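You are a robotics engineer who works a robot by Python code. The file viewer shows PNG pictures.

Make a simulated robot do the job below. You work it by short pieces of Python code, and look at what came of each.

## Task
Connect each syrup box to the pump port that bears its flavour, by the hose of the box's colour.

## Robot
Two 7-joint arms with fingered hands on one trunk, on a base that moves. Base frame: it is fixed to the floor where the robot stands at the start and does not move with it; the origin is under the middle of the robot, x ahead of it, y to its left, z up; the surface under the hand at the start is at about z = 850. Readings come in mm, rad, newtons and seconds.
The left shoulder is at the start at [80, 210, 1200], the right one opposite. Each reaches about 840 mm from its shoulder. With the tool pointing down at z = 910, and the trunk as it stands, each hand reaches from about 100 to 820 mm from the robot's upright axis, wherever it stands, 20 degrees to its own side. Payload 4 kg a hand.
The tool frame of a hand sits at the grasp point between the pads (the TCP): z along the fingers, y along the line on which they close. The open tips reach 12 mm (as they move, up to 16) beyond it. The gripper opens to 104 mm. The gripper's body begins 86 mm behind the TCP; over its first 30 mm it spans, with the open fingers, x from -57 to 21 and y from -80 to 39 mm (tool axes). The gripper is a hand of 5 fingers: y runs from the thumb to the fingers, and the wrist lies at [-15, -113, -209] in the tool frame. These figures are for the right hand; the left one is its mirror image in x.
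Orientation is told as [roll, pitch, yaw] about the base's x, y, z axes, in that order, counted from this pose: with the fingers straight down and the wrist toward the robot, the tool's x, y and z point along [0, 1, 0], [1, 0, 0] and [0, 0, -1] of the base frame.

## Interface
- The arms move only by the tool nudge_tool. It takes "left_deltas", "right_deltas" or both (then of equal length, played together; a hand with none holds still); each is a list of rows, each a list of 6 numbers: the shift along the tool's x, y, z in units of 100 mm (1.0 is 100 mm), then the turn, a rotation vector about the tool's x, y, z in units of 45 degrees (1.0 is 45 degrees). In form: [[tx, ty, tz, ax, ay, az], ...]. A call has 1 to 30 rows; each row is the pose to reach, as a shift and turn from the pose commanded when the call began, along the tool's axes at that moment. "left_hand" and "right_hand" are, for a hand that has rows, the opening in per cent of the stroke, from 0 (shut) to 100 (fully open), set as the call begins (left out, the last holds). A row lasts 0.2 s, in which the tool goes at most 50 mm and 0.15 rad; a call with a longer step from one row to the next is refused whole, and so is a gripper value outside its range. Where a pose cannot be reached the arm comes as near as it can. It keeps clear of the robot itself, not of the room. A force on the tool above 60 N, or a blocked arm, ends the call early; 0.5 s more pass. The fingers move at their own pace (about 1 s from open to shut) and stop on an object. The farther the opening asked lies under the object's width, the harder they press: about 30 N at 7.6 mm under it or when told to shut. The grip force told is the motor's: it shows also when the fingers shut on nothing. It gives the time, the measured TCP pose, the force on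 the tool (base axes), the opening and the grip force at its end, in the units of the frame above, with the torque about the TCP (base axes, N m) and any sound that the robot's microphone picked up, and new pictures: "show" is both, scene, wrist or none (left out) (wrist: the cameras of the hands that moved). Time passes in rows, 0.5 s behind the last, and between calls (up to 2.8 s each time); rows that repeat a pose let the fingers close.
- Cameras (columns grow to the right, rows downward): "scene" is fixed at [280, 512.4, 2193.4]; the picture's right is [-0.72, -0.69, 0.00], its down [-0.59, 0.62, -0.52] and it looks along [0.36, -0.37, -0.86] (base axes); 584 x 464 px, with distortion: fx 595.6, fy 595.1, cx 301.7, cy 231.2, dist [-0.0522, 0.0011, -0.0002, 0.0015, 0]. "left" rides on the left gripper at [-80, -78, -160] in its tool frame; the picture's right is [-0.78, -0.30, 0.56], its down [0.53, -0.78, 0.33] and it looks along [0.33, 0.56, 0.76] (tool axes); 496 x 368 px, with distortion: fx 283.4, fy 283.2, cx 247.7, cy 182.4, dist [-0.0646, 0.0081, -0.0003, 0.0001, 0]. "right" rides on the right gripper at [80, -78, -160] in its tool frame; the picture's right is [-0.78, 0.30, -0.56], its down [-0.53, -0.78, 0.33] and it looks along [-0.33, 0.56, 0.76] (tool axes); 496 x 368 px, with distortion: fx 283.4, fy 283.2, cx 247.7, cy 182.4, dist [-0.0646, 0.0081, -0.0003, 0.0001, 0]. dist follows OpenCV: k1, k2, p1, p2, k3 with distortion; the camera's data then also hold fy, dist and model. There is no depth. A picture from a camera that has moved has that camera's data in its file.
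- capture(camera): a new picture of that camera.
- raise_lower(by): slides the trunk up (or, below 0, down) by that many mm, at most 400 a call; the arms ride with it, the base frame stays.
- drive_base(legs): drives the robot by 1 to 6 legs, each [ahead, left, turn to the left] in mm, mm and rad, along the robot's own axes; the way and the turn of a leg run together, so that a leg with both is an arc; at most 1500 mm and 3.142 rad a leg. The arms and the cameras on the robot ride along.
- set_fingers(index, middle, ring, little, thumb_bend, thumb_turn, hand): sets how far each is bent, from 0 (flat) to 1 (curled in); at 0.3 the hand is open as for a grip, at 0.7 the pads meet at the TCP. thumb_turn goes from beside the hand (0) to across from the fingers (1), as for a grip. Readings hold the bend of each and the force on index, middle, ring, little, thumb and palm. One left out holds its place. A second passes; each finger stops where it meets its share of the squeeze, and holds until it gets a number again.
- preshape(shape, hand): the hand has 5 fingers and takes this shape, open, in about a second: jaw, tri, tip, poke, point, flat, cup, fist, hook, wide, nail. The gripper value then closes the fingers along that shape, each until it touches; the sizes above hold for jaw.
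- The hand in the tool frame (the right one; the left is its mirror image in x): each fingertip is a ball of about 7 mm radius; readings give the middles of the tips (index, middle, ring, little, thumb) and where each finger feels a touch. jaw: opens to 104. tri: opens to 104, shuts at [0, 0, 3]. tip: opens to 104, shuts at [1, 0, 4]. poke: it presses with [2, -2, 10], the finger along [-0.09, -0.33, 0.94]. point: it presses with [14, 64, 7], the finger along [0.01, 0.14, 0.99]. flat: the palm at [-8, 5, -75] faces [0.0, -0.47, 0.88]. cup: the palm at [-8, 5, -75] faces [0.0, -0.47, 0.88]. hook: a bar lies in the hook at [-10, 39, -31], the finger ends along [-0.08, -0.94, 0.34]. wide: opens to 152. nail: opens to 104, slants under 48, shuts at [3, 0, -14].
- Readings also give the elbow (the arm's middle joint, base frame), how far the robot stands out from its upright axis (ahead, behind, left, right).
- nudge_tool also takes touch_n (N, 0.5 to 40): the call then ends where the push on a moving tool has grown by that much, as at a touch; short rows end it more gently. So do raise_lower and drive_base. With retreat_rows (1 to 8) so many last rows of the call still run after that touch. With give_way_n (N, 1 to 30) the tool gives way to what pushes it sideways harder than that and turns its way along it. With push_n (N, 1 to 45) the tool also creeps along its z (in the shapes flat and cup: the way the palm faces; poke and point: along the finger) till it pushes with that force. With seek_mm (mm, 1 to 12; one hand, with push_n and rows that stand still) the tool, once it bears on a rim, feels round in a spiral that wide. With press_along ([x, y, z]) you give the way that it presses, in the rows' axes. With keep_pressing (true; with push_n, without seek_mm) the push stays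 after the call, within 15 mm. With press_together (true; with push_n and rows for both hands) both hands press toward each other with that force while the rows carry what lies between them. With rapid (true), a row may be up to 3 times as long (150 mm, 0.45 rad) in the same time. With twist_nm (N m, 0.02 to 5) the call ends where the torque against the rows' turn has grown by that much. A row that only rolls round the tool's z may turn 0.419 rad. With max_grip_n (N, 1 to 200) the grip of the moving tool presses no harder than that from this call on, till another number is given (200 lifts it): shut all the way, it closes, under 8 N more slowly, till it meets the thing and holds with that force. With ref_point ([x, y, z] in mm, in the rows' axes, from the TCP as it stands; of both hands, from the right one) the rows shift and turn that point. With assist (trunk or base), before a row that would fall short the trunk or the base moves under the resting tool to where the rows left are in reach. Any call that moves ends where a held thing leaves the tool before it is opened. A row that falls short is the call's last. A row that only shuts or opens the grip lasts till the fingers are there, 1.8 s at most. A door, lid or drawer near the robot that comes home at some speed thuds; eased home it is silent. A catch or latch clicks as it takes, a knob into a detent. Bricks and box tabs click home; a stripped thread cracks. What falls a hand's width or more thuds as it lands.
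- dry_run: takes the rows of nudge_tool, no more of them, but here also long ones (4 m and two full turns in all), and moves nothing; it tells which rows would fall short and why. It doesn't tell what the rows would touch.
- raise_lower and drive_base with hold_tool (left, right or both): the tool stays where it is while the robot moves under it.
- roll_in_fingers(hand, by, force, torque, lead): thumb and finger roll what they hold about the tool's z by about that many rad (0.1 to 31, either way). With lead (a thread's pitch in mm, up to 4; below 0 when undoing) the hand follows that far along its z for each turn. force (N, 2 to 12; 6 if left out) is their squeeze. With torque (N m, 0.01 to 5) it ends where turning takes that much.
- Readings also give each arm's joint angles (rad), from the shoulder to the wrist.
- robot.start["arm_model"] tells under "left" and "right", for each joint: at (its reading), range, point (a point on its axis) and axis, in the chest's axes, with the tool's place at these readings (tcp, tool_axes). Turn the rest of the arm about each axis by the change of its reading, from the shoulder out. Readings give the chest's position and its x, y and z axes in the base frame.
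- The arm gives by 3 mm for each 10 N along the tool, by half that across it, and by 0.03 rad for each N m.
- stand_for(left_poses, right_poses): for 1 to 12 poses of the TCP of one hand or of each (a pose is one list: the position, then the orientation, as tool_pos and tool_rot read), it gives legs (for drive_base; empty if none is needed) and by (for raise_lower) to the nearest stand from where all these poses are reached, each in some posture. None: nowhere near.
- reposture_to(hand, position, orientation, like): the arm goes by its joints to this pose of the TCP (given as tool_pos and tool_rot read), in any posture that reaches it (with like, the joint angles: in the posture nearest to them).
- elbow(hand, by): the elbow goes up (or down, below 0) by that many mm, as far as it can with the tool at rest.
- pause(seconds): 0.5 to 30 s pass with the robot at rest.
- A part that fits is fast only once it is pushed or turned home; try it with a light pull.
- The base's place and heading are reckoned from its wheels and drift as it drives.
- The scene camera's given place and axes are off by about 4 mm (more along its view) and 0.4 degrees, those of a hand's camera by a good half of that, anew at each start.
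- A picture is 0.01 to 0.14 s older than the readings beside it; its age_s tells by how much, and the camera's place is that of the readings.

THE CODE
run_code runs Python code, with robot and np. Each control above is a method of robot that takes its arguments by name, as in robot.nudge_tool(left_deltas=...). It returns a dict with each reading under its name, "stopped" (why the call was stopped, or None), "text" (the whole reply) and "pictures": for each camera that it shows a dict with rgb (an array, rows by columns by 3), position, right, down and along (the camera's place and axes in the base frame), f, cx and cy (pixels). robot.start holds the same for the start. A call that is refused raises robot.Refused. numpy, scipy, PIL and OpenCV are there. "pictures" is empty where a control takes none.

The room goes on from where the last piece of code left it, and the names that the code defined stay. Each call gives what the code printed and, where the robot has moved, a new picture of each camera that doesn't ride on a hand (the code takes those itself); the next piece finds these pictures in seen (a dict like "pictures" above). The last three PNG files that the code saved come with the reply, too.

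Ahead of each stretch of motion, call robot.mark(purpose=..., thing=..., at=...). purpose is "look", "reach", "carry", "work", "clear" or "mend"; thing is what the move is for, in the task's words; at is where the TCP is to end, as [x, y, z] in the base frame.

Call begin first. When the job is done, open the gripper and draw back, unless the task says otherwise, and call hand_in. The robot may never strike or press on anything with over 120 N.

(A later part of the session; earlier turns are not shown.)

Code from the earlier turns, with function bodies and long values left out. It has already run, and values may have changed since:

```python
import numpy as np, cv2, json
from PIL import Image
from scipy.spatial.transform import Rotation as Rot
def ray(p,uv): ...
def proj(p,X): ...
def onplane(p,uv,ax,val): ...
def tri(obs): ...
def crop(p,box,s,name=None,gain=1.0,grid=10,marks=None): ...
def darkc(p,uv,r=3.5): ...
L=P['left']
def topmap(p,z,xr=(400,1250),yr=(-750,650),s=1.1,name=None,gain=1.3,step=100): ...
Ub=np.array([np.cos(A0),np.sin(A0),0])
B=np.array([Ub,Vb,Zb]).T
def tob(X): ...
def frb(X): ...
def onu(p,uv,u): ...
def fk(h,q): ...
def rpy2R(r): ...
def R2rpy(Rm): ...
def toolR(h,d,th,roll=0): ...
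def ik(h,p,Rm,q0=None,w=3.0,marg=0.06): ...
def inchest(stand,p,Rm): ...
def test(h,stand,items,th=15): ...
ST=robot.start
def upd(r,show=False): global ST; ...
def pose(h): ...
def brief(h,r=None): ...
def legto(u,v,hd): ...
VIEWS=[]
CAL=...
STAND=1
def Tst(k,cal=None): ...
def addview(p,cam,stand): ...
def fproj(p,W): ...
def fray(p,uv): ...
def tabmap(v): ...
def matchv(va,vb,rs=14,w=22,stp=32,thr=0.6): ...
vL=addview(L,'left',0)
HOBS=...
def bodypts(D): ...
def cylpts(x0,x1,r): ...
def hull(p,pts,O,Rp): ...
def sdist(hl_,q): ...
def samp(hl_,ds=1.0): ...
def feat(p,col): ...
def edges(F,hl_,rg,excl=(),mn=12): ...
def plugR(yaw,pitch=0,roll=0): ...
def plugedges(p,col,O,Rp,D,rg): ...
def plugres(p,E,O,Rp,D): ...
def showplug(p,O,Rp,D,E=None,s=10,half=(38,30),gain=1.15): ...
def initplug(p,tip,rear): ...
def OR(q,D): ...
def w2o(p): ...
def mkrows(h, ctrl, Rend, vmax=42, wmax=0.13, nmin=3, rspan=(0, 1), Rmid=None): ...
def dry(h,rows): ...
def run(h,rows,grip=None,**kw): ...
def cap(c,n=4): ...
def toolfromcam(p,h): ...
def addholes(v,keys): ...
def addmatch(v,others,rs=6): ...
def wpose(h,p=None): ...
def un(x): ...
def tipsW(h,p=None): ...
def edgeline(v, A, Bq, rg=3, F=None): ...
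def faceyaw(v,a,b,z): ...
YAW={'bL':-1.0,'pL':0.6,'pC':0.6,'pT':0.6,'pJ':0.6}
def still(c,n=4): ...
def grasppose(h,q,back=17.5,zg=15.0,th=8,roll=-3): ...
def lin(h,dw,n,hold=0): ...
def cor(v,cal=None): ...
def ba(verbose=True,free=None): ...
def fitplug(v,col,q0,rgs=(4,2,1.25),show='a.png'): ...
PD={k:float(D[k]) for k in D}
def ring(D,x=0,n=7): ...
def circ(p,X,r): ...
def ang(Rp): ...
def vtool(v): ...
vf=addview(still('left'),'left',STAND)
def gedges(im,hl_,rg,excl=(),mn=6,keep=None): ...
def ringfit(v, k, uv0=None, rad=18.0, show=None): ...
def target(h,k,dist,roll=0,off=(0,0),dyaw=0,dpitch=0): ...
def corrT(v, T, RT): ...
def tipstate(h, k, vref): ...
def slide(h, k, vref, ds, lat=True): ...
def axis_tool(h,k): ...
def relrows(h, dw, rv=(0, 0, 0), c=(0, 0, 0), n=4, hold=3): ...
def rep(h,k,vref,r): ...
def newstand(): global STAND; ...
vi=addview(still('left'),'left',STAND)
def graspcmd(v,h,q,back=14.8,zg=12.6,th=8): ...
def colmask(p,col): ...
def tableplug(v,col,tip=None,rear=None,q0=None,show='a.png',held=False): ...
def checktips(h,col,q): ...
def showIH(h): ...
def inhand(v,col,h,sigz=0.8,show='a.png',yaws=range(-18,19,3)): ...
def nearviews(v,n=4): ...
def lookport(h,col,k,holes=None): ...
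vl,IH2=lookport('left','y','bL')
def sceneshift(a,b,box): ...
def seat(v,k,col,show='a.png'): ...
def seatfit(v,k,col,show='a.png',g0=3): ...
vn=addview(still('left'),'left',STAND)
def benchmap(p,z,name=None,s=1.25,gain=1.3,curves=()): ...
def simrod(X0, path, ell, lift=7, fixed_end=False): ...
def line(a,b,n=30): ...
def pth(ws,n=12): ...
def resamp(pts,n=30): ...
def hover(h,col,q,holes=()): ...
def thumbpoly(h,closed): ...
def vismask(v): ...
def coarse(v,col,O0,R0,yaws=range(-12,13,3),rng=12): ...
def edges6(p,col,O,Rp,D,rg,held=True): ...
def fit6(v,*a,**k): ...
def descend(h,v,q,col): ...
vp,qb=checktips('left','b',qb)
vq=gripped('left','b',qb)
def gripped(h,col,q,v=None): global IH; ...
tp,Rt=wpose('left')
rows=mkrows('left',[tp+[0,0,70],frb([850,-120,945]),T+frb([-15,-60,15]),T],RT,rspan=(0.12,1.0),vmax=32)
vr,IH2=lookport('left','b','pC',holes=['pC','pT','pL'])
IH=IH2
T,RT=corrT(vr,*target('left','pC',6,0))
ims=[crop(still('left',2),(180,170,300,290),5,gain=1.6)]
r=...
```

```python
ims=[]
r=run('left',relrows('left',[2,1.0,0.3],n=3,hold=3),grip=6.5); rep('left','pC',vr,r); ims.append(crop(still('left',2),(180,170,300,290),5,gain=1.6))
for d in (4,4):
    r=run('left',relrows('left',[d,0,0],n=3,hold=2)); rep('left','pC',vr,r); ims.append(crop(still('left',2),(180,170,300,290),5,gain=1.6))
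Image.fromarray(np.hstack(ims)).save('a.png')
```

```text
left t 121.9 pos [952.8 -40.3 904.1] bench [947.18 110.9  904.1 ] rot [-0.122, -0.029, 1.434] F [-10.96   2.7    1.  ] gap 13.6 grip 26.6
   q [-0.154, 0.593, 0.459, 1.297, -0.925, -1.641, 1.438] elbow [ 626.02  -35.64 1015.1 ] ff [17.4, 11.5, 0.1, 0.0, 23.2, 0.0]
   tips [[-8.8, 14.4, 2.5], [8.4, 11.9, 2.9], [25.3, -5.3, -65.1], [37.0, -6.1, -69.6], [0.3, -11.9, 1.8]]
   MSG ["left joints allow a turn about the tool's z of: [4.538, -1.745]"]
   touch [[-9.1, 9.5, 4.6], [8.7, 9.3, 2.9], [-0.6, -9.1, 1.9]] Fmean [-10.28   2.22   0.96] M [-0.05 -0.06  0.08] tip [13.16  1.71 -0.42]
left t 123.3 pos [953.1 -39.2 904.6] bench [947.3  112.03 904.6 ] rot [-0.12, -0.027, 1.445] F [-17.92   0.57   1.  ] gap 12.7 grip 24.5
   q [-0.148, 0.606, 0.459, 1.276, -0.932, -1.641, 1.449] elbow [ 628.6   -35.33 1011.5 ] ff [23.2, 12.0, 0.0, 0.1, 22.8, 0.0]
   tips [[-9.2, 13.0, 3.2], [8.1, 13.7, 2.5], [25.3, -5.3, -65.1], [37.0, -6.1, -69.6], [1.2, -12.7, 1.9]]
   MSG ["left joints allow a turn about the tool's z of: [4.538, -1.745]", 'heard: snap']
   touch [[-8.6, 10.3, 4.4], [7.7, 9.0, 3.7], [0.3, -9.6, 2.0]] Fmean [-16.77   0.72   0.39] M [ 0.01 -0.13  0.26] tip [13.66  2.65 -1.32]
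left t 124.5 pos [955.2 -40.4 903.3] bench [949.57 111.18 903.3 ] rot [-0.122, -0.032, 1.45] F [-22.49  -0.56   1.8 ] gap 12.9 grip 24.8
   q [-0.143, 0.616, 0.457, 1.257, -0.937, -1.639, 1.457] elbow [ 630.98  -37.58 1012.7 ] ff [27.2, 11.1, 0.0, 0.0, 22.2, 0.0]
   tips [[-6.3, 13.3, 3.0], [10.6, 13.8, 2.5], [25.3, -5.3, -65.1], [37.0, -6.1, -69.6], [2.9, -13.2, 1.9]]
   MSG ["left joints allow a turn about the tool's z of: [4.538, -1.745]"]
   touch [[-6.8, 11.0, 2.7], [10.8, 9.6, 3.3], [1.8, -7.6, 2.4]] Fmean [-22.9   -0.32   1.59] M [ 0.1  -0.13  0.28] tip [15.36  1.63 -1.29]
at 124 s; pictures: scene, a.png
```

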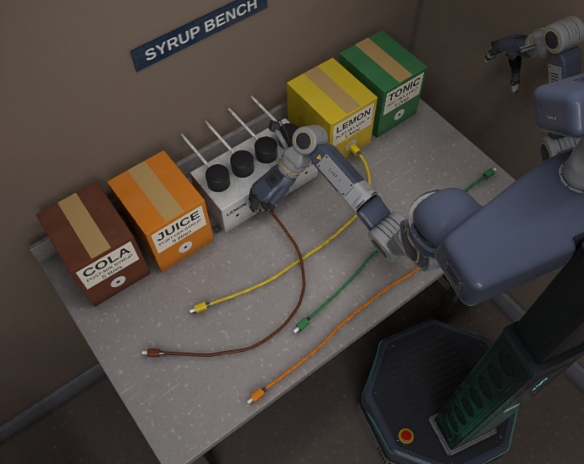

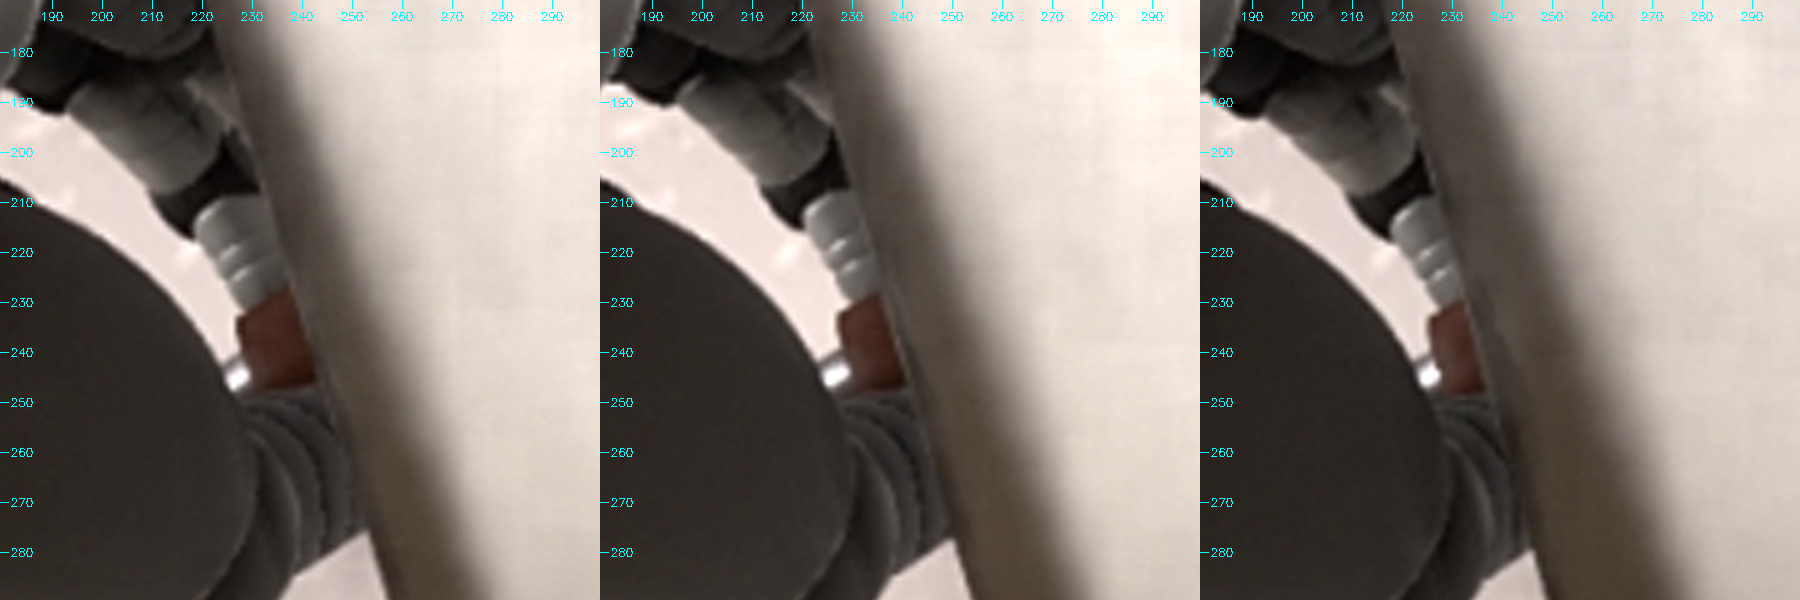

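```python
robot.mark(purpose='work',thing='light pull on the brown plug in the COLA port',at=[947,-40,904])
r=run('left',relrows('left',[-17,0,0],n=6,hold=2)); rep('left','pC',vr,r)
```

```text
left t 126.1 pos [953.6 -40.6 904.2] bench [948.02 110.73 904.2 ] rot [-0.133, -0.028, 1.425] F [ 7.62  1.12 -1.4 ] gap 12.5 grip 21.8
   q [-0.162, 0.571, 0.459, 1.335, -0.915, -1.641, 1.433] elbow [ 620.55  -37.53 1010.2 ] ff [11.9, 9.8, 0.0, 0.0, 19.9, 0.0]
   tips [[-8.6, 14.1, 3.6], [9.0, 13.7, 2.3], [25.3, -5.3, -65.1], [37.0, -6.1, -69.6], [-0.9, -13.3, 2.0]]
   MSG ["left joints allow a turn about the tool's z of: [4.712, -1.745]"]
   touch [[-9.4, 9.7, 4.5], [8.3, 8.5, 2.7], [-1.1, -8.1, 2.8]] Fmean [ 6.59  1.01 -1.78] M [-0.01  0.03  0.05] tip [11.16  0.39  0.52]
at 126 s; pictures: scene
```

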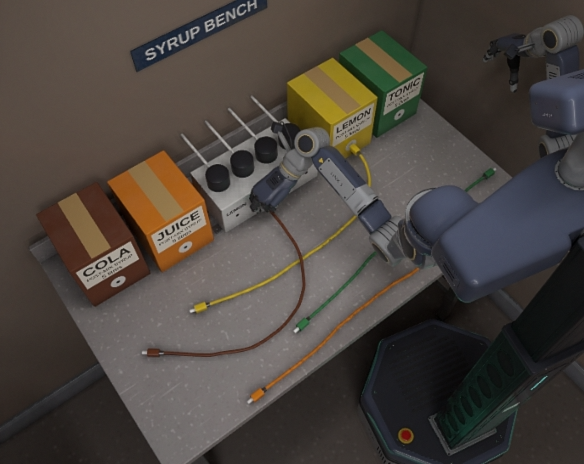

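```python
robot.mark(purpose='clear',thing='brown plug in the COLA port',at=w2o(frb([865,70,945])).round().tolist())
r=run('left',relrows('left',[2,0,0],n=1,hold=1),grip=34)
tp,Rt=wpose('left')
T=frb([865,70,945]); RT=toolR('left',plugR(-12)[:,0],8,0)
r=run('left',mkrows('left',[tp+frb([-8,0,38]),frb([890,105,950]),T],RT,vmax=28,rspan=(0.3,1)))
```

```text
left t 127.0 pos [950.9 -39.9 905.4] bench [945.24 110.99 905.4 ] rot [-0.127, -0.029, 1.428] F [0.15 0.33 0.3 ] gap 26.7 grip 0.1
   q [-0.161, 0.576, 0.457, 1.326, -0.918, -1.644, 1.431] elbow [ 624.17  -33.   1009.6 ] ff [0.0, 0.0, 0.1, 0.0, 0.0, 0.1]
   tips [[-9.0, 22.2, 4.4], [7.8, 21.9, 3.9], [24.4, -4.9, -63.8], [37.1, -6.2, -69.4], [0.0, -20.8, 2.9]]
   MSG ["left joints allow a turn about the tool's z of: [4.712, -1.745]"]
left t 128.8 pos [870.1 -67.5 944.4] bench [869.82  70.96 944.4 ] rot [-0.138, -0.006, 1.2] F [-0.81 -0.64 -0.8 ] gap 35.4 grip 0.0
   q [-0.312, 0.333, 0.417, 1.803, -0.796, -1.799, 1.215] elbow [552.15 -19.62 979.8 ] ff [0.1, 0.0, 0.0, 0.0, 0.1, 0.0]
   tips [[-7.7, 25.1, 4.6], [8.6, 24.7, 3.7], [24.9, -7.2, -54.9], [36.7, -7.6, -61.6], [-0.5, -24.5, 2.8]]
   MSG ["left joints allow a turn about the tool's z of: [5.061, -2.443]"]
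at 129 s; pictures: scene
```

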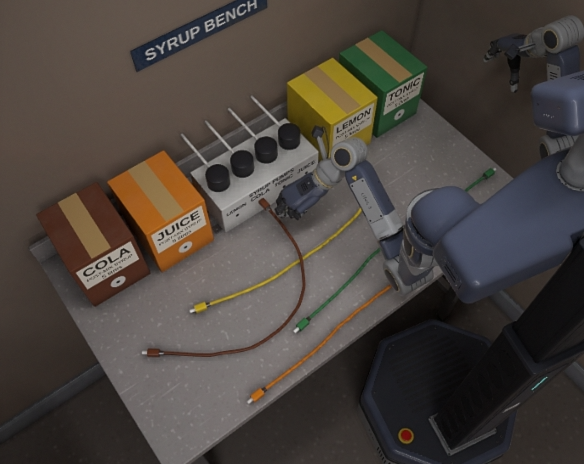

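```python
vs_=addview(still('left'),'left',STAND); addmatch(vs_,nearviews(vs_),rs=6)
for kk in ('pL','pT'): HOBS.append((vs_['i'],kk,ringfit(vs_,kk,rad=4.6)))
ba(False); crop(vs_['p'],(0,0,496,368),3,'b.png',1.2,grid=50)
O,Rp,gap=seatfit(vs_,'pC','b')
```

```text
ring r 5.01 res 0.07
ring r 4.59 res 0.07
pC gap 0.6 angles [ 1.48 -0.96  1.74] off [ 0.07 -0.01] inliers 97 97
at 129 s; pictures: b.png, a.png
```

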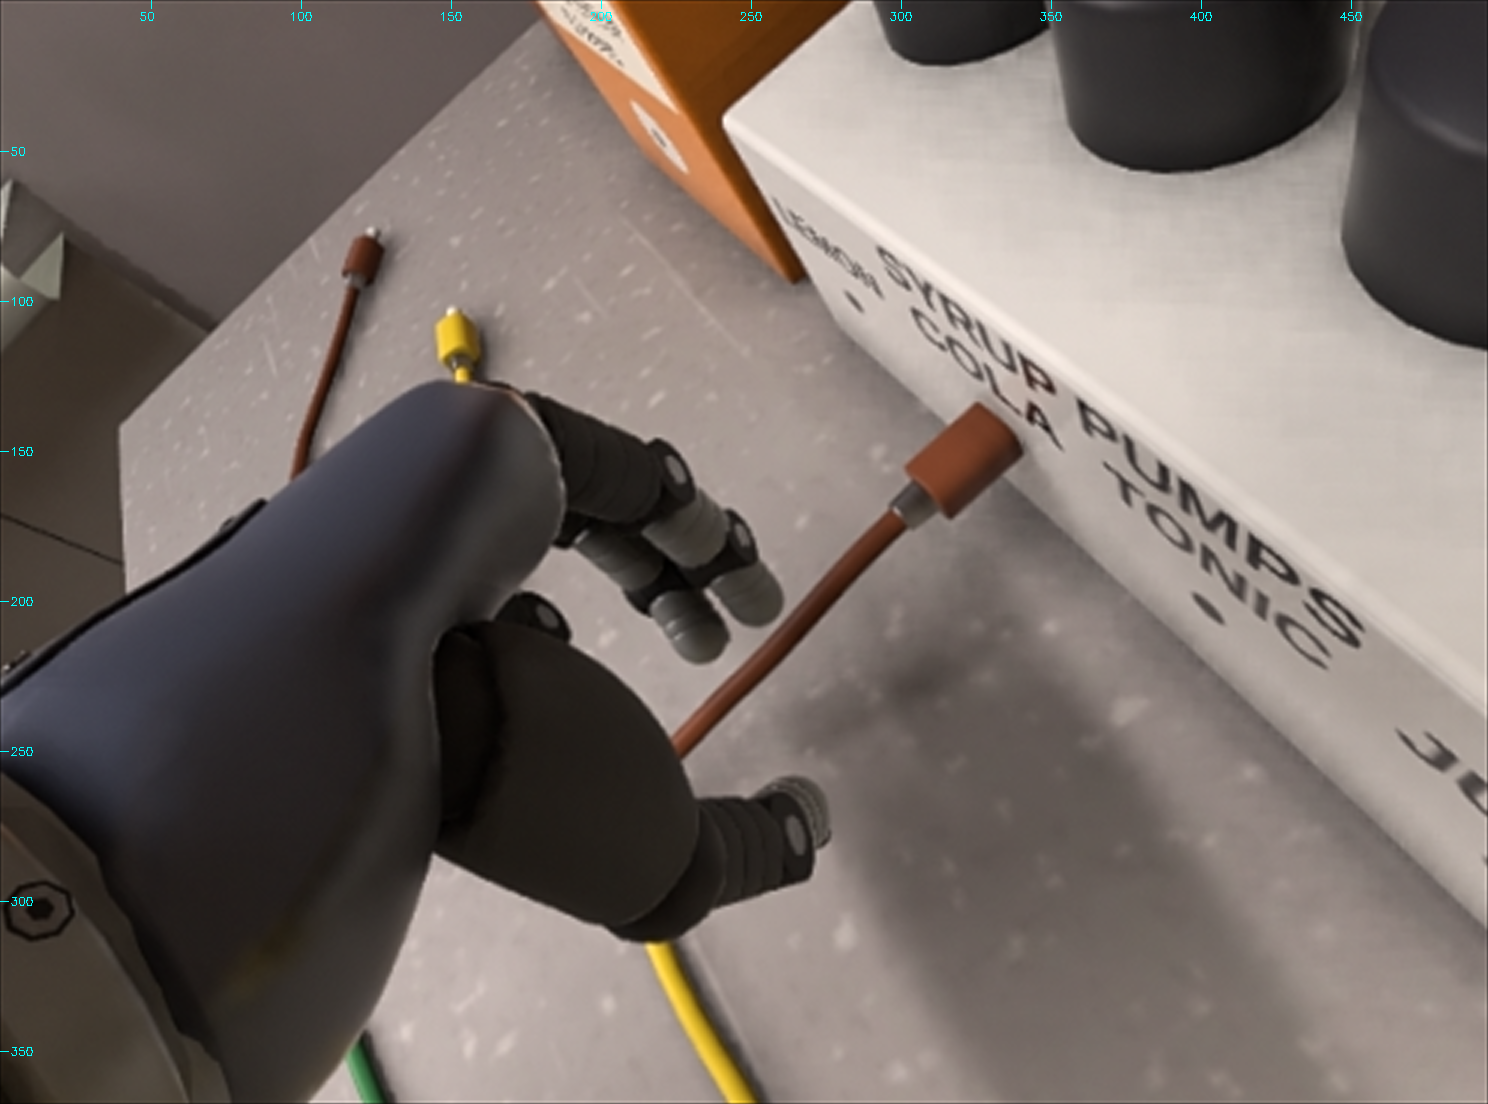

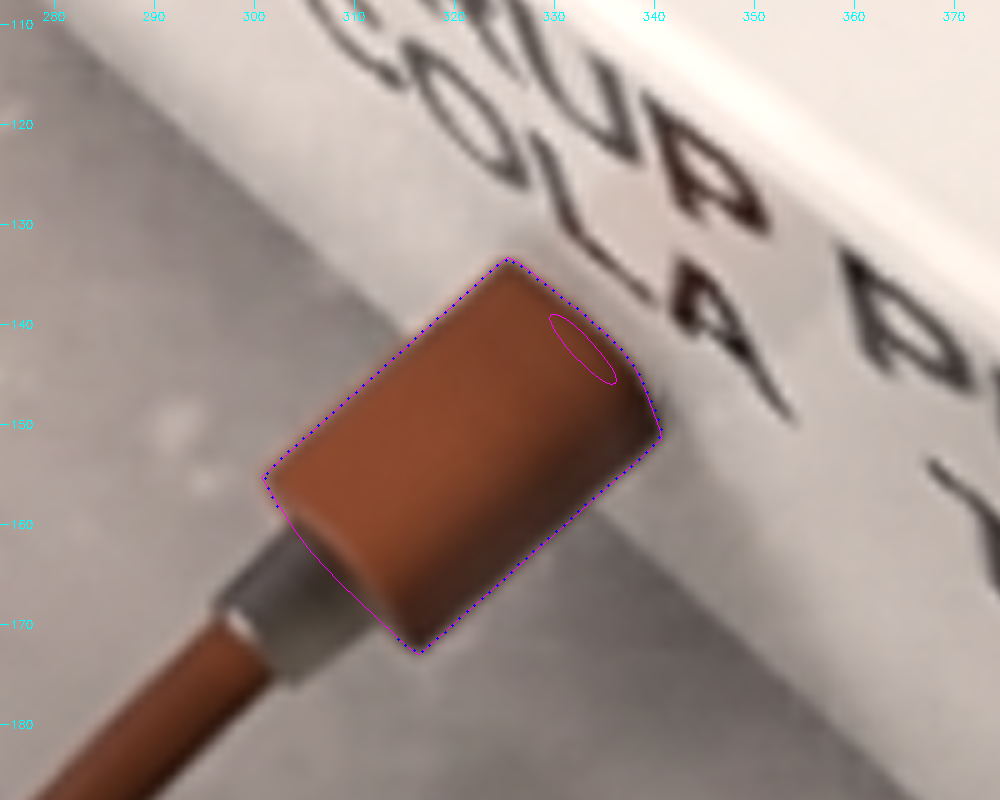

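```python
k='bL'; gap=4.3; Ra=plugR(YAW[k]); RT=toolR('left',Ra[:,0],9,0)
T=CAL['H'][k]-(gap+15.0)*Ra[:,0]+[0,0,3.6]
IH=(RT.T@(CAL['H'][k]-gap*Ra[:,0]-T),RT.T@Ra)
T,RT=corrT(vn,T,RT)
robot.mark(purpose='mend',thing='push the yellow plug home in the LEMON box',at=w2o(T).round().tolist())
rows=mkrows('left',[frb([865,-150,950]),T+frb([-15,0,50]),T+frb([-2,0,30]),T],RT,vmax=36,rspan=(0,0.6)); dry('left',rows)
r=run('left',rows); rep('left',k,vn,r)
```

```text
11 rows; dry: every row is in reach
left fingertips at the last pose, as now bent (base frame): [[916.0, -320.0, 902.0], [900.0, -317.0, 899.0], [870.0, -345.0, 955.0], [857.0, -344.0, 960.0], [901.0, -368.0, 902.0]]
left t 132.0 pos [ 905.4 -344.1  904.2] bench [ 948.43 -196.57  904.2 ] rot [-0.155, 0.007, 1.421] F [ 0.74  0.42 -0.7 ] gap 35.4 grip 0.0
   q [-0.646, 1.0, 0.585, 0.656, -1.112, -1.766, 2.094] elbow [ 634.41 -166.46 1093.7 ] ff [0.0, 0.0, 0.1, 0.1, 0.0, 0.0]
   tips [[-7.7, 25.1, 4.6], [8.6, 24.7, 3.7], [24.9, -7.2, -54.9], [36.7, -7.6, -61.6], [-0.5, -24.5, 2.8]]
   MSG ["left joints allow a turn about the tool's z of: [4.538, -0.524]"]
   touch [] Fmean None M [-0.02  0.01  0.  ] tip [11.06 -0.27  1.18]
at 132 s; pictures: scene
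```

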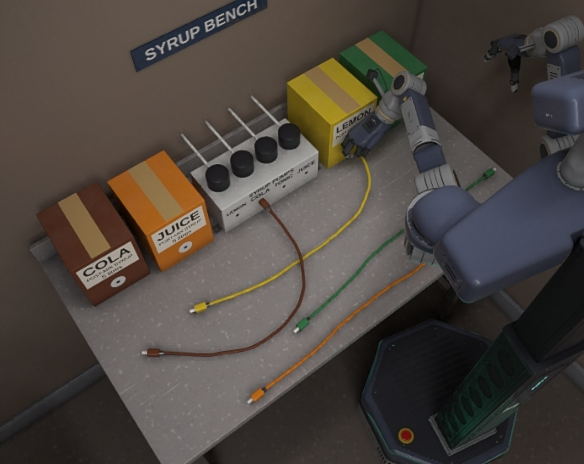

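```python
def couple(h,r,L=24):
    F=tob(r[h+'_mean force']); M=tob(r[h+'_ft_torque'])*1000; c=np.array([L,0,-3.6]); return F,M-np.cross(c,F)
def presshome(h,k,vref,steps,fmax=24,side=0.0):
    s=-1 if h=='left' else 1; lat=np.array([s*side,0.])
    for d in steps:
        Ra=B.T@plugR(YAW[k]); r=run(h,relrows(h,Ra@np.r_[d,lat],n=max(2,int(d/1.6)),hold=2)); F,C=couple(h,r)
        print('   >> F',F,'couple',C.round(),'tip',tipstate(h,k,vref))
        if 'snap' in r['text']: print('SNAP'); return True
        if -F[0]>fmax: return False
        lat=np.clip(np.array([-C[2],C[1]])/70,-0.9,0.9)*(np.abs([C[2],C[1]])>25)
    return False
r=run('left',relrows('left',[-1.7,0,-0.8],n=2,hold=5),grip=9); rep('left',k,vn,r)
ok=presshome('left',k,vn,[5,3,3,3,3],side=1.2)
```

```text
left t 134.3 pos [ 904.4 -343.8  902.1] bench [ 947.39 -196.43  902.1 ] rot [-0.155, 0.007, 1.421] F [ 2.9   0.87 -0.1 ] gap 15.5 grip 23.9
   q [-0.651, 0.991, 0.586, 0.668, -1.11, -1.768, 2.093] elbow [ 630.92 -162.97 1090.6 ] ff [8.1, 8.5, 0.0, 0.0, 16.3, 0.1]
   tips [[-8.9, 14.1, 3.2], [8.0, 13.9, 3.7], [26.0, -5.2, -66.5], [36.7, -5.0, -71.3], [-1.1, -13.0, 2.0]]
   MSG ["left joints allow a turn about the tool's z of: [4.538, -0.698]"]
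   touch [[-9.4, 9.3, 3.2], [7.5, 9.9, 3.6], [-1.7, -8.2, 1.7]] Fmean [ 3.13 -0.04  0.08] M [-0.03 -0.01  0.  ] tip [10.    0.08 -0.58]
left t 135.6 pos [ 904.8 -342.6  904. ] bench [ 947.6  -195.19  904.  ] rot [-0.151, 0.005, 1.425] F [-4.77  2.58 -0.1 ] gap 14.9 grip 21.4
   q [-0.639, 1.007, 0.585, 0.637, -1.11, -1.766, 2.103] elbow [ 640.44 -164.28 1094.3 ] ff [10.3, 9.8, 0.1, 0.0, 17.4, 0.0]
   tips [[-8.0, 14.0, 3.8], [9.1, 14.1, 2.8], [24.9, -4.3, -66.7], [36.7, -5.0, -71.3], [0.4, -13.1, 2.6]]
   MSG ["left joints allow a turn about the tool's z of: [4.363, -0.524]"]
   >> F [-4.66  3.01 -0.17] couple [ 25.   5. -42.] tip [ 9.75 -0.76 -0.23]
left t 136.5 pos [ 906.  -343.6  903.8] bench [ 948.94 -195.98  903.8 ] rot [-0.148, 0.005, 1.426] F [-9.25  3.99  1.6 ] gap 14.8 grip 21.8
   q [-0.628, 1.016, 0.583, 0.614, -1.11, -1.763, 2.108] elbow [ 639.46 -166.36 1100.8 ] ff [11.6, 10.6, 0.0, 0.0, 19.0, 0.0]
   tips [[-8.0, 14.0, 3.8], [9.1, 14.1, 2.8], [24.9, -4.3, -66.7], [36.7, -5.0, -71.3], [-0.1, -13.6, 2.0]]
   MSG ["left joints allow a turn about the tool's z of: [4.363, -0.524]"]
   >> F [-9.59  3.05  0.28] couple [-31. -31. -13.] tip [11.89 -0.27 -0.36]
left t 137.4 pos [ 906.6 -342.4  902.6] bench [ 949.34 -194.7   902.6 ] rot [-0.147, 0.004, 1.426] F [-12.03   3.04   2.  ] gap 14.9 grip 22.0
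   q [-0.621, 1.023, 0.583, 0.6, -1.11, -1.759, 2.112] elbow [ 643.36 -162.29 1098.9 ] ff [11.5, 10.8, 0.1, 0.0, 19.8, 0.0]
   tips [[-8.4, 13.8, 3.3], [8.9, 15.8, 3.8], [24.9, -4.3, -66.7], [36.7, -5.0, -71.3], [1.7, -12.3, 1.8]]
   MSG ["left joints allow a turn about the tool's z of: [4.363, -0.524]"]
   >> F [-12.57   2.44   1.69] couple [ 5. 38. 51.] tip [12.97  0.34 -0.65]
left t 138.4 pos [ 910.1 -344.7  903.1] bench [ 953.16 -196.42  903.1 ] rot [-0.147, 0.004, 1.428] F [-12.68   3.94   0.  ] gap 14.6 grip 22.6
   q [-0.611, 1.037, 0.579, 0.574, -1.112, -1.756, 2.121] elbow [ 644.51 -162.51 1105.3 ] ff [14.5, 11.2, 0.0, 0.1, 19.2, 0.0]
   tips [[-7.9, 14.2, 4.7], [7.8, 14.0, 3.3], [24.9, -4.3, -66.7], [36.7, -5.0, -71.3], [0.5, -12.5, 1.6]]
   MSG ["left joints allow a turn about the tool's z of: [4.363, -0.349]", 'heard: snap']
   >> F [-12.86   4.25   0.53] couple [ 24. -27.  28.] tip [15.9   0.23  0.54]
SNAP
at 138 s; pictures: scene
```

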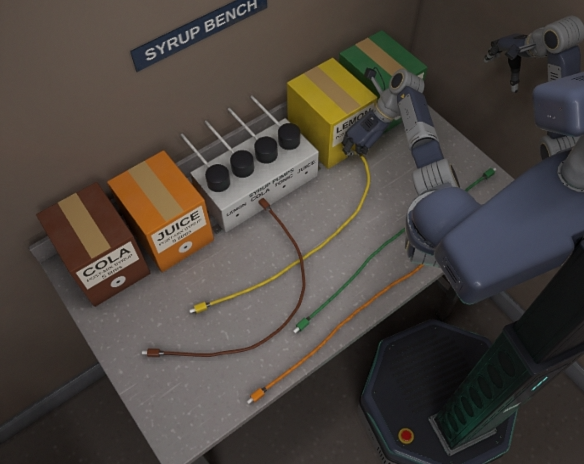

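```python
def pulltest(h,k,vref,thing):
    robot.mark(purpose='work',thing='light pull on '+thing,at=(np.array(ST[h+'_tool_pos'])-2*Ub).round().tolist())
    F=-tob(ST[h+'_mean force'])[0]; d=F*0.5+4.2
    r=run(h,relrows(h,B.T@plugR(YAW[k])@np.array([-d,0,0]),n=4,hold=2)); rep(h,k,vref,r); return tob(r[h+'_mean force'])[0]
def letgo(h,thing,T,yaw):
    robot.mark(purpose='clear',thing=thing,at=w2o(T).round().tolist())
    run(h,relrows(h,[1.5,0,0],n=1,hold=1),grip=34); tp,Rt=wpose(h)
    return run(h,mkrows(h,[tp+frb([-8,0,38]),(tp+T)/2+[0,0,28],T],toolR(h,plugR(yaw)[:,0],8,0),vmax=28,rspan=(0.3,1)))
f=pulltest('left',k,vn,'the yellow plug in the LEMON box')
if f>3.5: letgo('left','yellow plug in the LEMON box',frb([858,-185,950]),-25)
print(tri([(cor(vr),(50,38)),(cor(vs_),(19.5,99))]))
```

```text
left t 139.7 pos [ 908.4 -344.4  903.4] bench [ 951.44 -196.39  903.4 ] rot [-0.161, 0.009, 1.417] F [5.43 0.26 0.  ] gap 14.5 grip 20.7
   q [-0.641, 1.0, 0.579, 0.654, -1.107, -1.761, 2.096] elbow [ 636.28 -165.45 1093.3 ] ff [8.9, 8.0, 0.0, 0.0, 17.3, 0.0]
   tips [[-7.9, 14.2, 4.7], [10.5, 13.4, 3.2], [24.9, -4.3, -66.7], [36.7, -5.0, -71.3], [-1.6, -13.1, 2.0]]
   MSG ["left joints allow a turn about the tool's z of: [4.538, -0.524]"]
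   touch [[-8.1, 9.8, 3.9], [9.5, 9.3, 3.3], [-1.1, -8.3, 2.3]] Fmean [4.89 0.21 0.12] M [ 0.01 -0.02 -0.02] tip [14.02 -1.35 -0.11]
left t 140.6 pos [ 906.9 -344.2  903.9] bench [ 949.92 -196.43  903.9 ] rot [-0.156, 0.006, 1.42] F [ 0.08 -0.49 -0.5 ] gap 28.4 grip 0.0
   q [-0.637, 1.005, 0.579, 0.641, -1.107, -1.763, 2.1] elbow [ 637.43 -166.99 1093.7 ] ff [0.0, 0.0, 0.1, 0.0, 0.1, 0.0]
   tips [[-7.6, 22.2, 4.3], [9.2, 22.3, 3.6], [25.6, -4.6, -64.6], [36.8, -5.1, -70.0], [-1.5, -21.4, 3.8]]
   MSG ["left joints allow a turn about the tool's z of: [4.363, -0.524]"]
left t 142.7 pos [ 821.3 -319.8  950.4] bench [ 861.54 -185.88  950.4 ] rot [-0.141, -0.002, 0.976] F [ 0.3   0.66 -0.3 ] gap 36.1 grip 0.1
   q [-0.932, 0.641, 0.527, 1.431, -1.03, -1.864, 1.513] elbow [ 541.85 -124.77 1020.  ] ff [0.0, 0.0, 0.0, 0.0, 0.1, 0.0]
   tips [[-7.9, 24.0, 3.9], [7.9, 23.3, 4.1], [25.4, -6.6, -54.8], [35.7, -8.0, -62.5], [0.7, -26.3, 3.6]]
   MSG ["left joints allow a turn about the tool's z of: [5.236, -1.745]"]
(array([603.66, 860.7 , 864.53]), [0.1, 0.1])
at 143 s; pictures: scene
```

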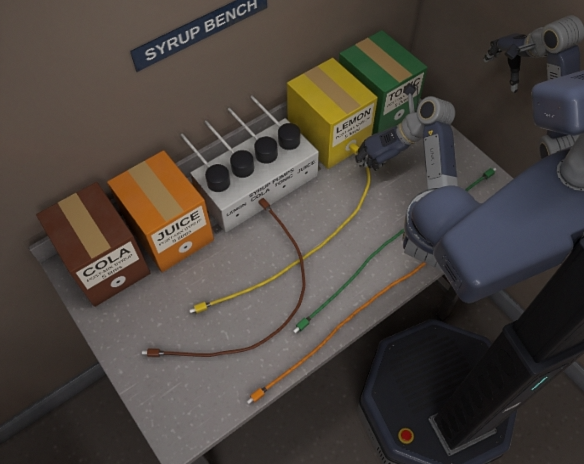

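```python
vt=addview(still('left'),'left',STAND); addmatch(vt,nearviews(vt),rs=6); ba(False)
O,Rp,gap=seatfit(vt,'bL','y')
sc=still('scene',8); pSc=cor(dict(VIEWS[0],p=sc)); benchmap(pSc,858,'b.png')
Image.fromarray(np.hstack([crop(vr['p'],(0,0,200,150),4,gain=1.5,grid=20),crop(vs_['p'],(0,0,200,150),4,gain=1.5,grid=20)])).save('c.png')
for vv,uv in((vr,(50,38)),(vs_,(19.5,99)),(vr,(0,82)),(vr,(98,53)),(vs_,(70,109))): print(tob(onplane(cor(vv),uv,2,0)), tob(ray(cor(vv),uv)[1]))
```

```text
bL gap 0.8 angles [ 0.62 -0.46 -0.1 ] off [-0.38 -0.08] inliers 98 102
[-1520.71  4792.93     0.  ] [-0.45  0.87 -0.2 ]
[-1103.08  4343.15     0.  ] [-0.41  0.89 -0.23]
[-2752.4   4844.66     0.  ] [-0.6   0.78 -0.17]
[-436.51 3124.09    0.  ] [-0.39  0.87 -0.3 ]
[-247.02 2893.49    0.  ] [-0.35  0.88 -0.33]
at 143 s; pictures: a.png, b.png, c.png
```

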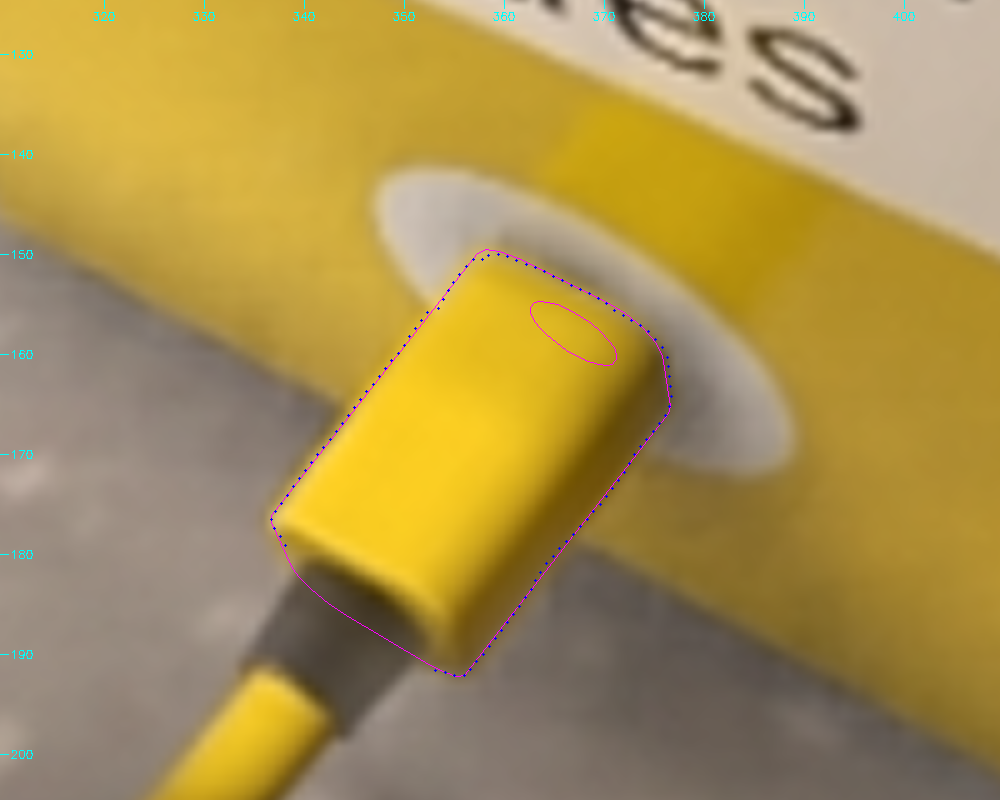

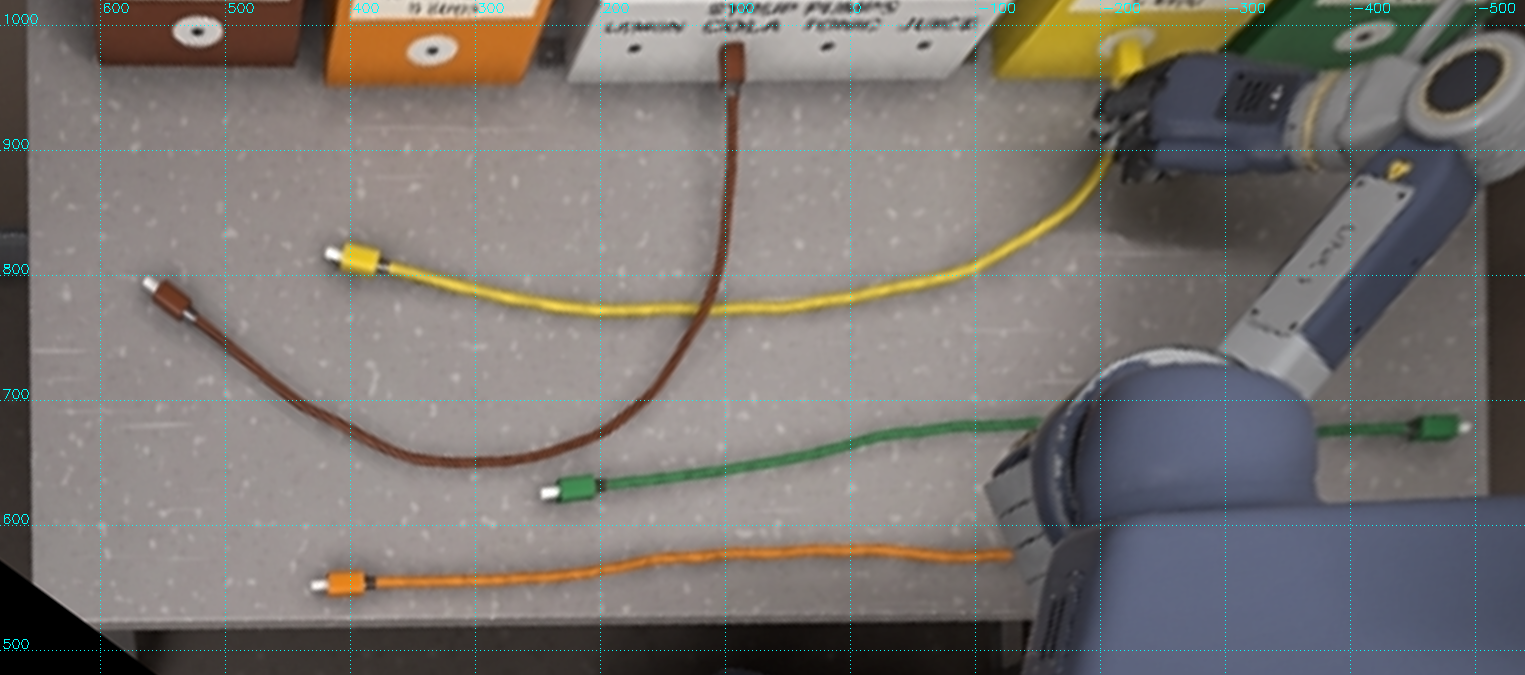

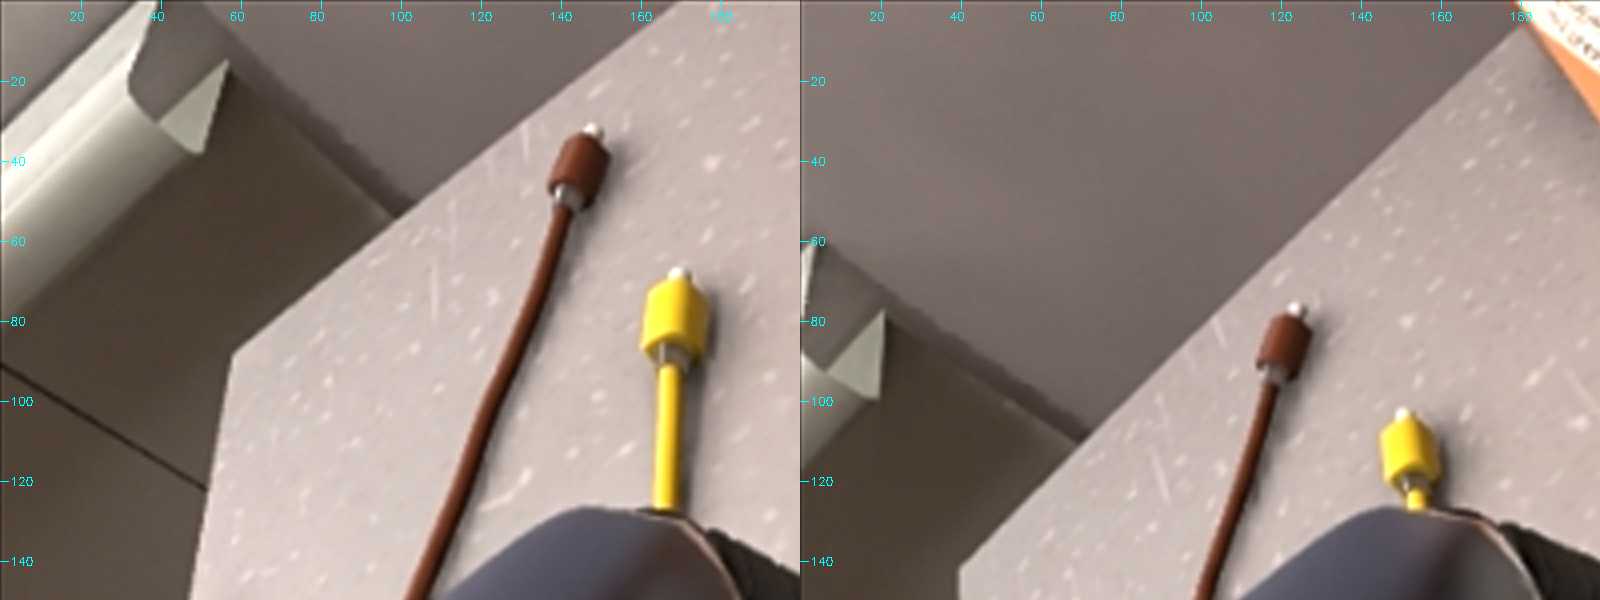

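```python
def facing(v,az,el=-15,f=330,size=(620,520),gain=1.8):
    # re-project a picture to an upright view along bench azimuth az
    p=cor(v); d=plugR(az,-el); W_,H_=size; x,y=np.meshgrid((np.arange(W_)-W_/2)/f,(np.arange(H_)-H_/2)/f)
    D_=d[:,0]-x[...,None]*d[:,1]-y[...,None]*d[:,2]; uv=fproj(p,p['position']+D_*1000).astype(np.float32)
    o=cv2.remap(np.clip(np.asarray(p['rgb'],np.float32)*gain,0,255).astype(np.uint8),uv[...,0],uv[...,1],cv2.INTER_CUBIC)
    cv2.putText(o,'%d %s'%(v['i'],tob(p['position']).round()),(5,15),0,0.5,(0,255,255),1); return o
vv=[VIEWS[1],VIEWS[3],vl,vr,vs_,vf]
ims=[facing(v,105,-22,size=(520,480),gain=1.5) for v in vv]
Image.fromarray(np.vstack([np.hstack(ims[:3]),np.hstack(ims[3:])])).save('a.png')
```

```text
at 143 s; pictures: a.png
```

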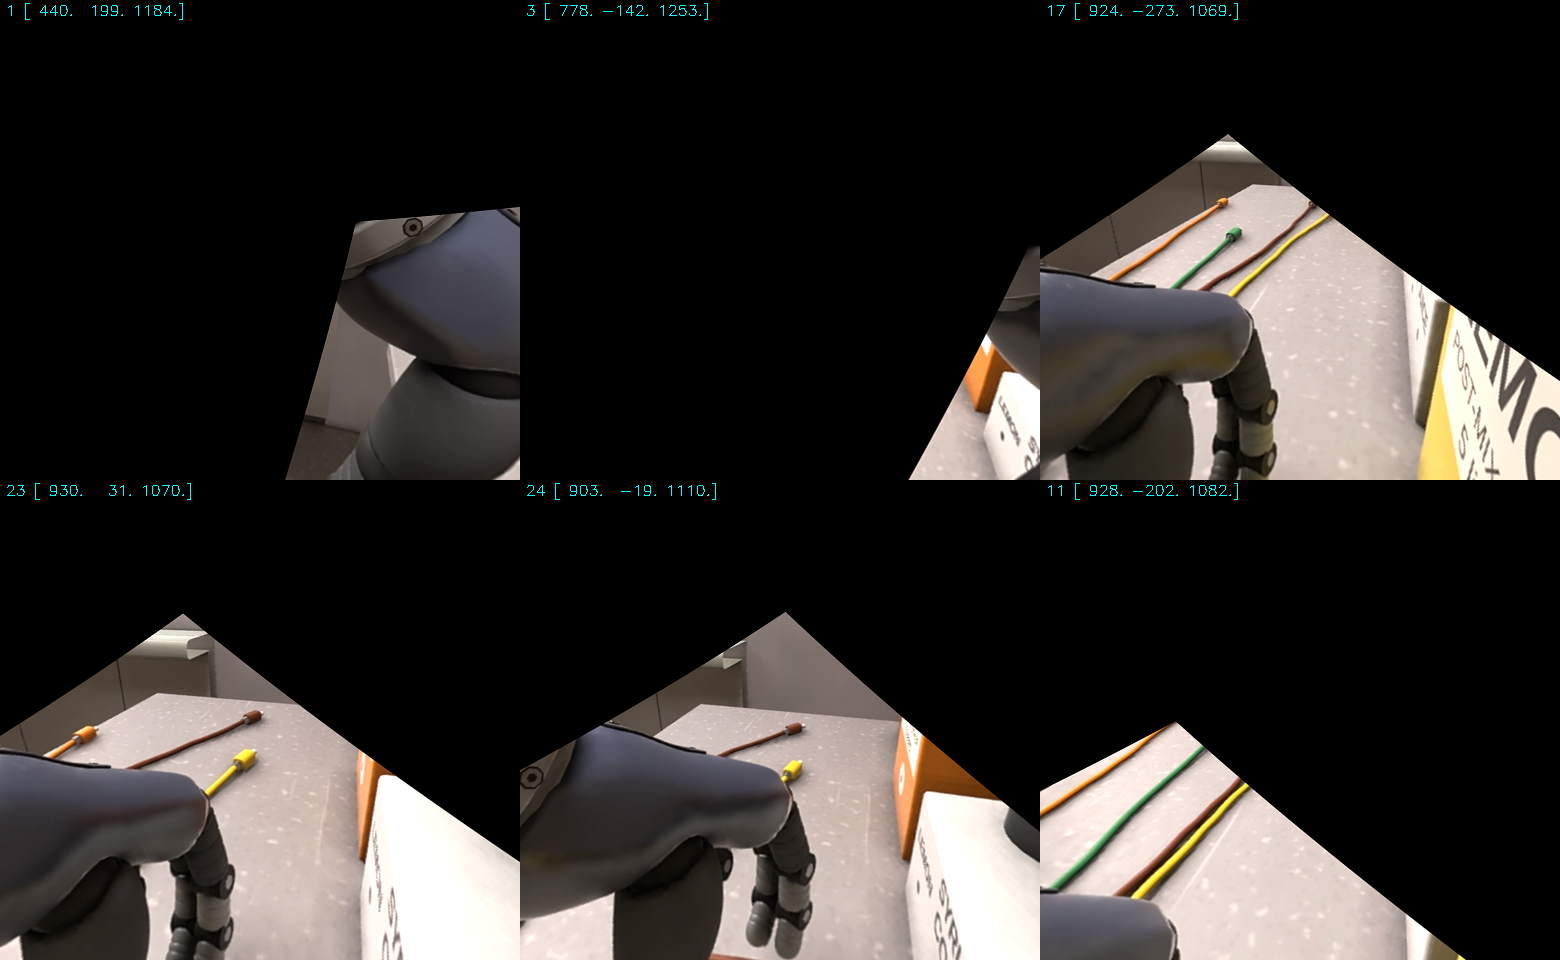

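```python
def hor(v,uv): o,d=ray(cor(v),uv); return tob(o)[:2],tob(d)[:2]
def meet(a,b):
    t=np.linalg.solve(np.c_[a[1],-b[1]],b[0]-a[0]); return a[0]+a[1]*t[0]
print('door gap',meet(hor(vl,(33,65.5)),hor(vr,(25,106))))
X,e=tri([(cor(vr),(50,38)),(cor(vs_),(19.5,99)),(cor(vi),(13,48))]); print('corner',tob(X),e)
print('plinth',tob(onplane(cor(vL),(213,348),2,0)),tob(onplane(cor(vL),(216,366),2,0)),tob(onplane(cor(vL),(213,348),2,100)))
crop(L,(100,290,260,368),7,'a.png',2.5)
def testR(stand,items):
    q=np.array([-0.3,0.4,0.3,1.5,0.6,-1.6,-1.0]); u0,v0,hd,zc=stand; Rs=Rot.from_euler('z',hd,degrees=True).as_matrix(); print(stand,'shoulder',(Rs@[80,-210,0]+[u0,v0,0]).round())
    for nm,p,yaw in items:
        d=(np.cos(np.radians(yaw)),np.sin(np.radians(yaw)),0); pp,RR=inchest(stand,p,toolR('right',d,8,0)); q,e,pts=ik('right',pp,RR,q,marg=0.01)
        print(' ',nm,'err %.1f'%e,q,'elbow',(Rs@pts[3]+[u0,v0,zc]).round())
its=[('bL',(778,545,863),52),('bC-',(885,523,904),0),('bC',(962,523,904),0),('yL',(812,392,863),80),('pL-',(875,184,904),0),('pL',(950,184,904),0),('gL',(629,218,863),95),('pT-',(875,35,904),0),('pT',(950,35,904),0),('oL',(553,405,863),92),('bJ-',(872,341,904),0),('bJ',(948,341,904),0)]
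testR((320,480,15,1270),its); testR((340,400,10,1270),its)
```

```text
door gap [  84.81 1091.09]
corner [449.87 963.77 860.77] [0.6, 1.6, 2.1]
plinth [ 439.8  1201.47    0.  ] [ 362.47 1195.66    0.  ] [ 439.77 1116.81  100.  ]
(320, 480, 15, 1270) shoulder [452. 298.   0.]
  bL err 0.1 [-0.74  0.29  0.09  1.52 -0.67 -1.65  1.51] elbow [484. 355. 977.]
  bC- err 0.1 [-0.54  0.9   0.22  0.75 -0.79 -1.9   2.13] elbow [ 601.  460. 1068.]
  bC err 1.8 [-0.37  1.27  0.21  0.04 -0.8  -1.62  2.3 ] elbow [ 673.  467. 1165.]
  yL err 0.2 [-0.33 -0.04  0.3   1.87 -0.18 -1.2   0.53] elbow [421. 285. 971.]
  pL- err 0.1 [-0.07  0.46  0.46  1.48 -0.83 -1.63  1.34] elbow [557. 344. 994.]
  pL err 0.0 [ 0.03  0.7   0.42  1.13 -0.89 -1.53  1.41] elbow [ 620.  347. 1029.]
  gL err 0.3 [ 0.21 -0.66  0.67  2.14  0.87 -1.13 -0.63] elbow [ 252.  299. 1042.]
  pT- err 0.2 [ 0.34  0.55  0.44  1.36 -0.72 -1.41  1.05] elbow [ 590.  295. 1005.]
  pT err 0.0 [ 0.38  0.77  0.4   1.   -0.81 -1.33  1.19] elbow [ 645.  282. 1043.]
  oL err 0.1 [-0.43 -0.97 -0.27  2.29 -0.75 -0.87  1.16] elbow [ 253.  128. 1117.]
  bJ- err 0.1 [-0.24  0.52  0.16  1.36 -0.78 -1.9   1.73] elbow [ 563.  363. 1000.]
  bJ err 0.0 [-0.15  0.75  0.16  0.99 -0.78 -1.76  1.77] elbow [ 622.  377. 1038.]
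(340, 400, 10, 1270) shoulder [455. 207.   0.]
  bL err 0.2 [-0.89  0.53  0.    1.2  -0.66 -1.68  1.68] elbow [ 518.  324. 1002.]
  bC- err 2.0 [-0.66  1.27  0.08  0.04 -0.6  -1.73  2.47] elbow [ 639.  417. 1164.]
  bC err 43.1 [-0.57  1.29  0.07  0.04 -0.61 -1.62  2.39] elbow [ 659.  400. 1170.]
  yL err 0.1 [-0.47  0.08  0.05  1.75 -0.36 -1.28  0.81] elbow [456. 211. 970.]
  pL- err 0.1 [-0.26  0.46  0.27  1.45 -0.81 -1.81  1.56] elbow [556. 260. 993.]
  pL err 0.0 [-0.17  0.69  0.26  1.1  -0.83 -1.69  1.61] elbow [ 618.  271. 1028.]
  gL err 0.2 [-0.94 -1.14  0.41  2.27 -0.1  -0.66  1.06] elbow [ 322.  -42. 1162.]
  pT- err 26.1 [-1.86 -0.94  1.57  1.58  0.3  -1.7   2.03] elbow [ 542.  -19. 1094.]
  pT err 77.9 [-1.86 -1.    1.57  1.5   0.36 -1.51  2.01] elbow [ 547.  -28. 1108.]
  oL err 0.1 [-1.86 -0.45  0.26  2.14 -0.55 -1.69  1.74] elbow [ 514.   71. 1009.]
  bJ- err 0.1 [-0.69  0.68  0.49  1.17 -0.98 -1.87  1.84] elbow [ 560.  346. 1027.]
  bJ err 0.1 [-0.51  0.91  0.46  0.78 -1.02 -1.73  1.9 ] elbow [ 622.  356. 1072.]
at 143 s; pictures: a.png
```

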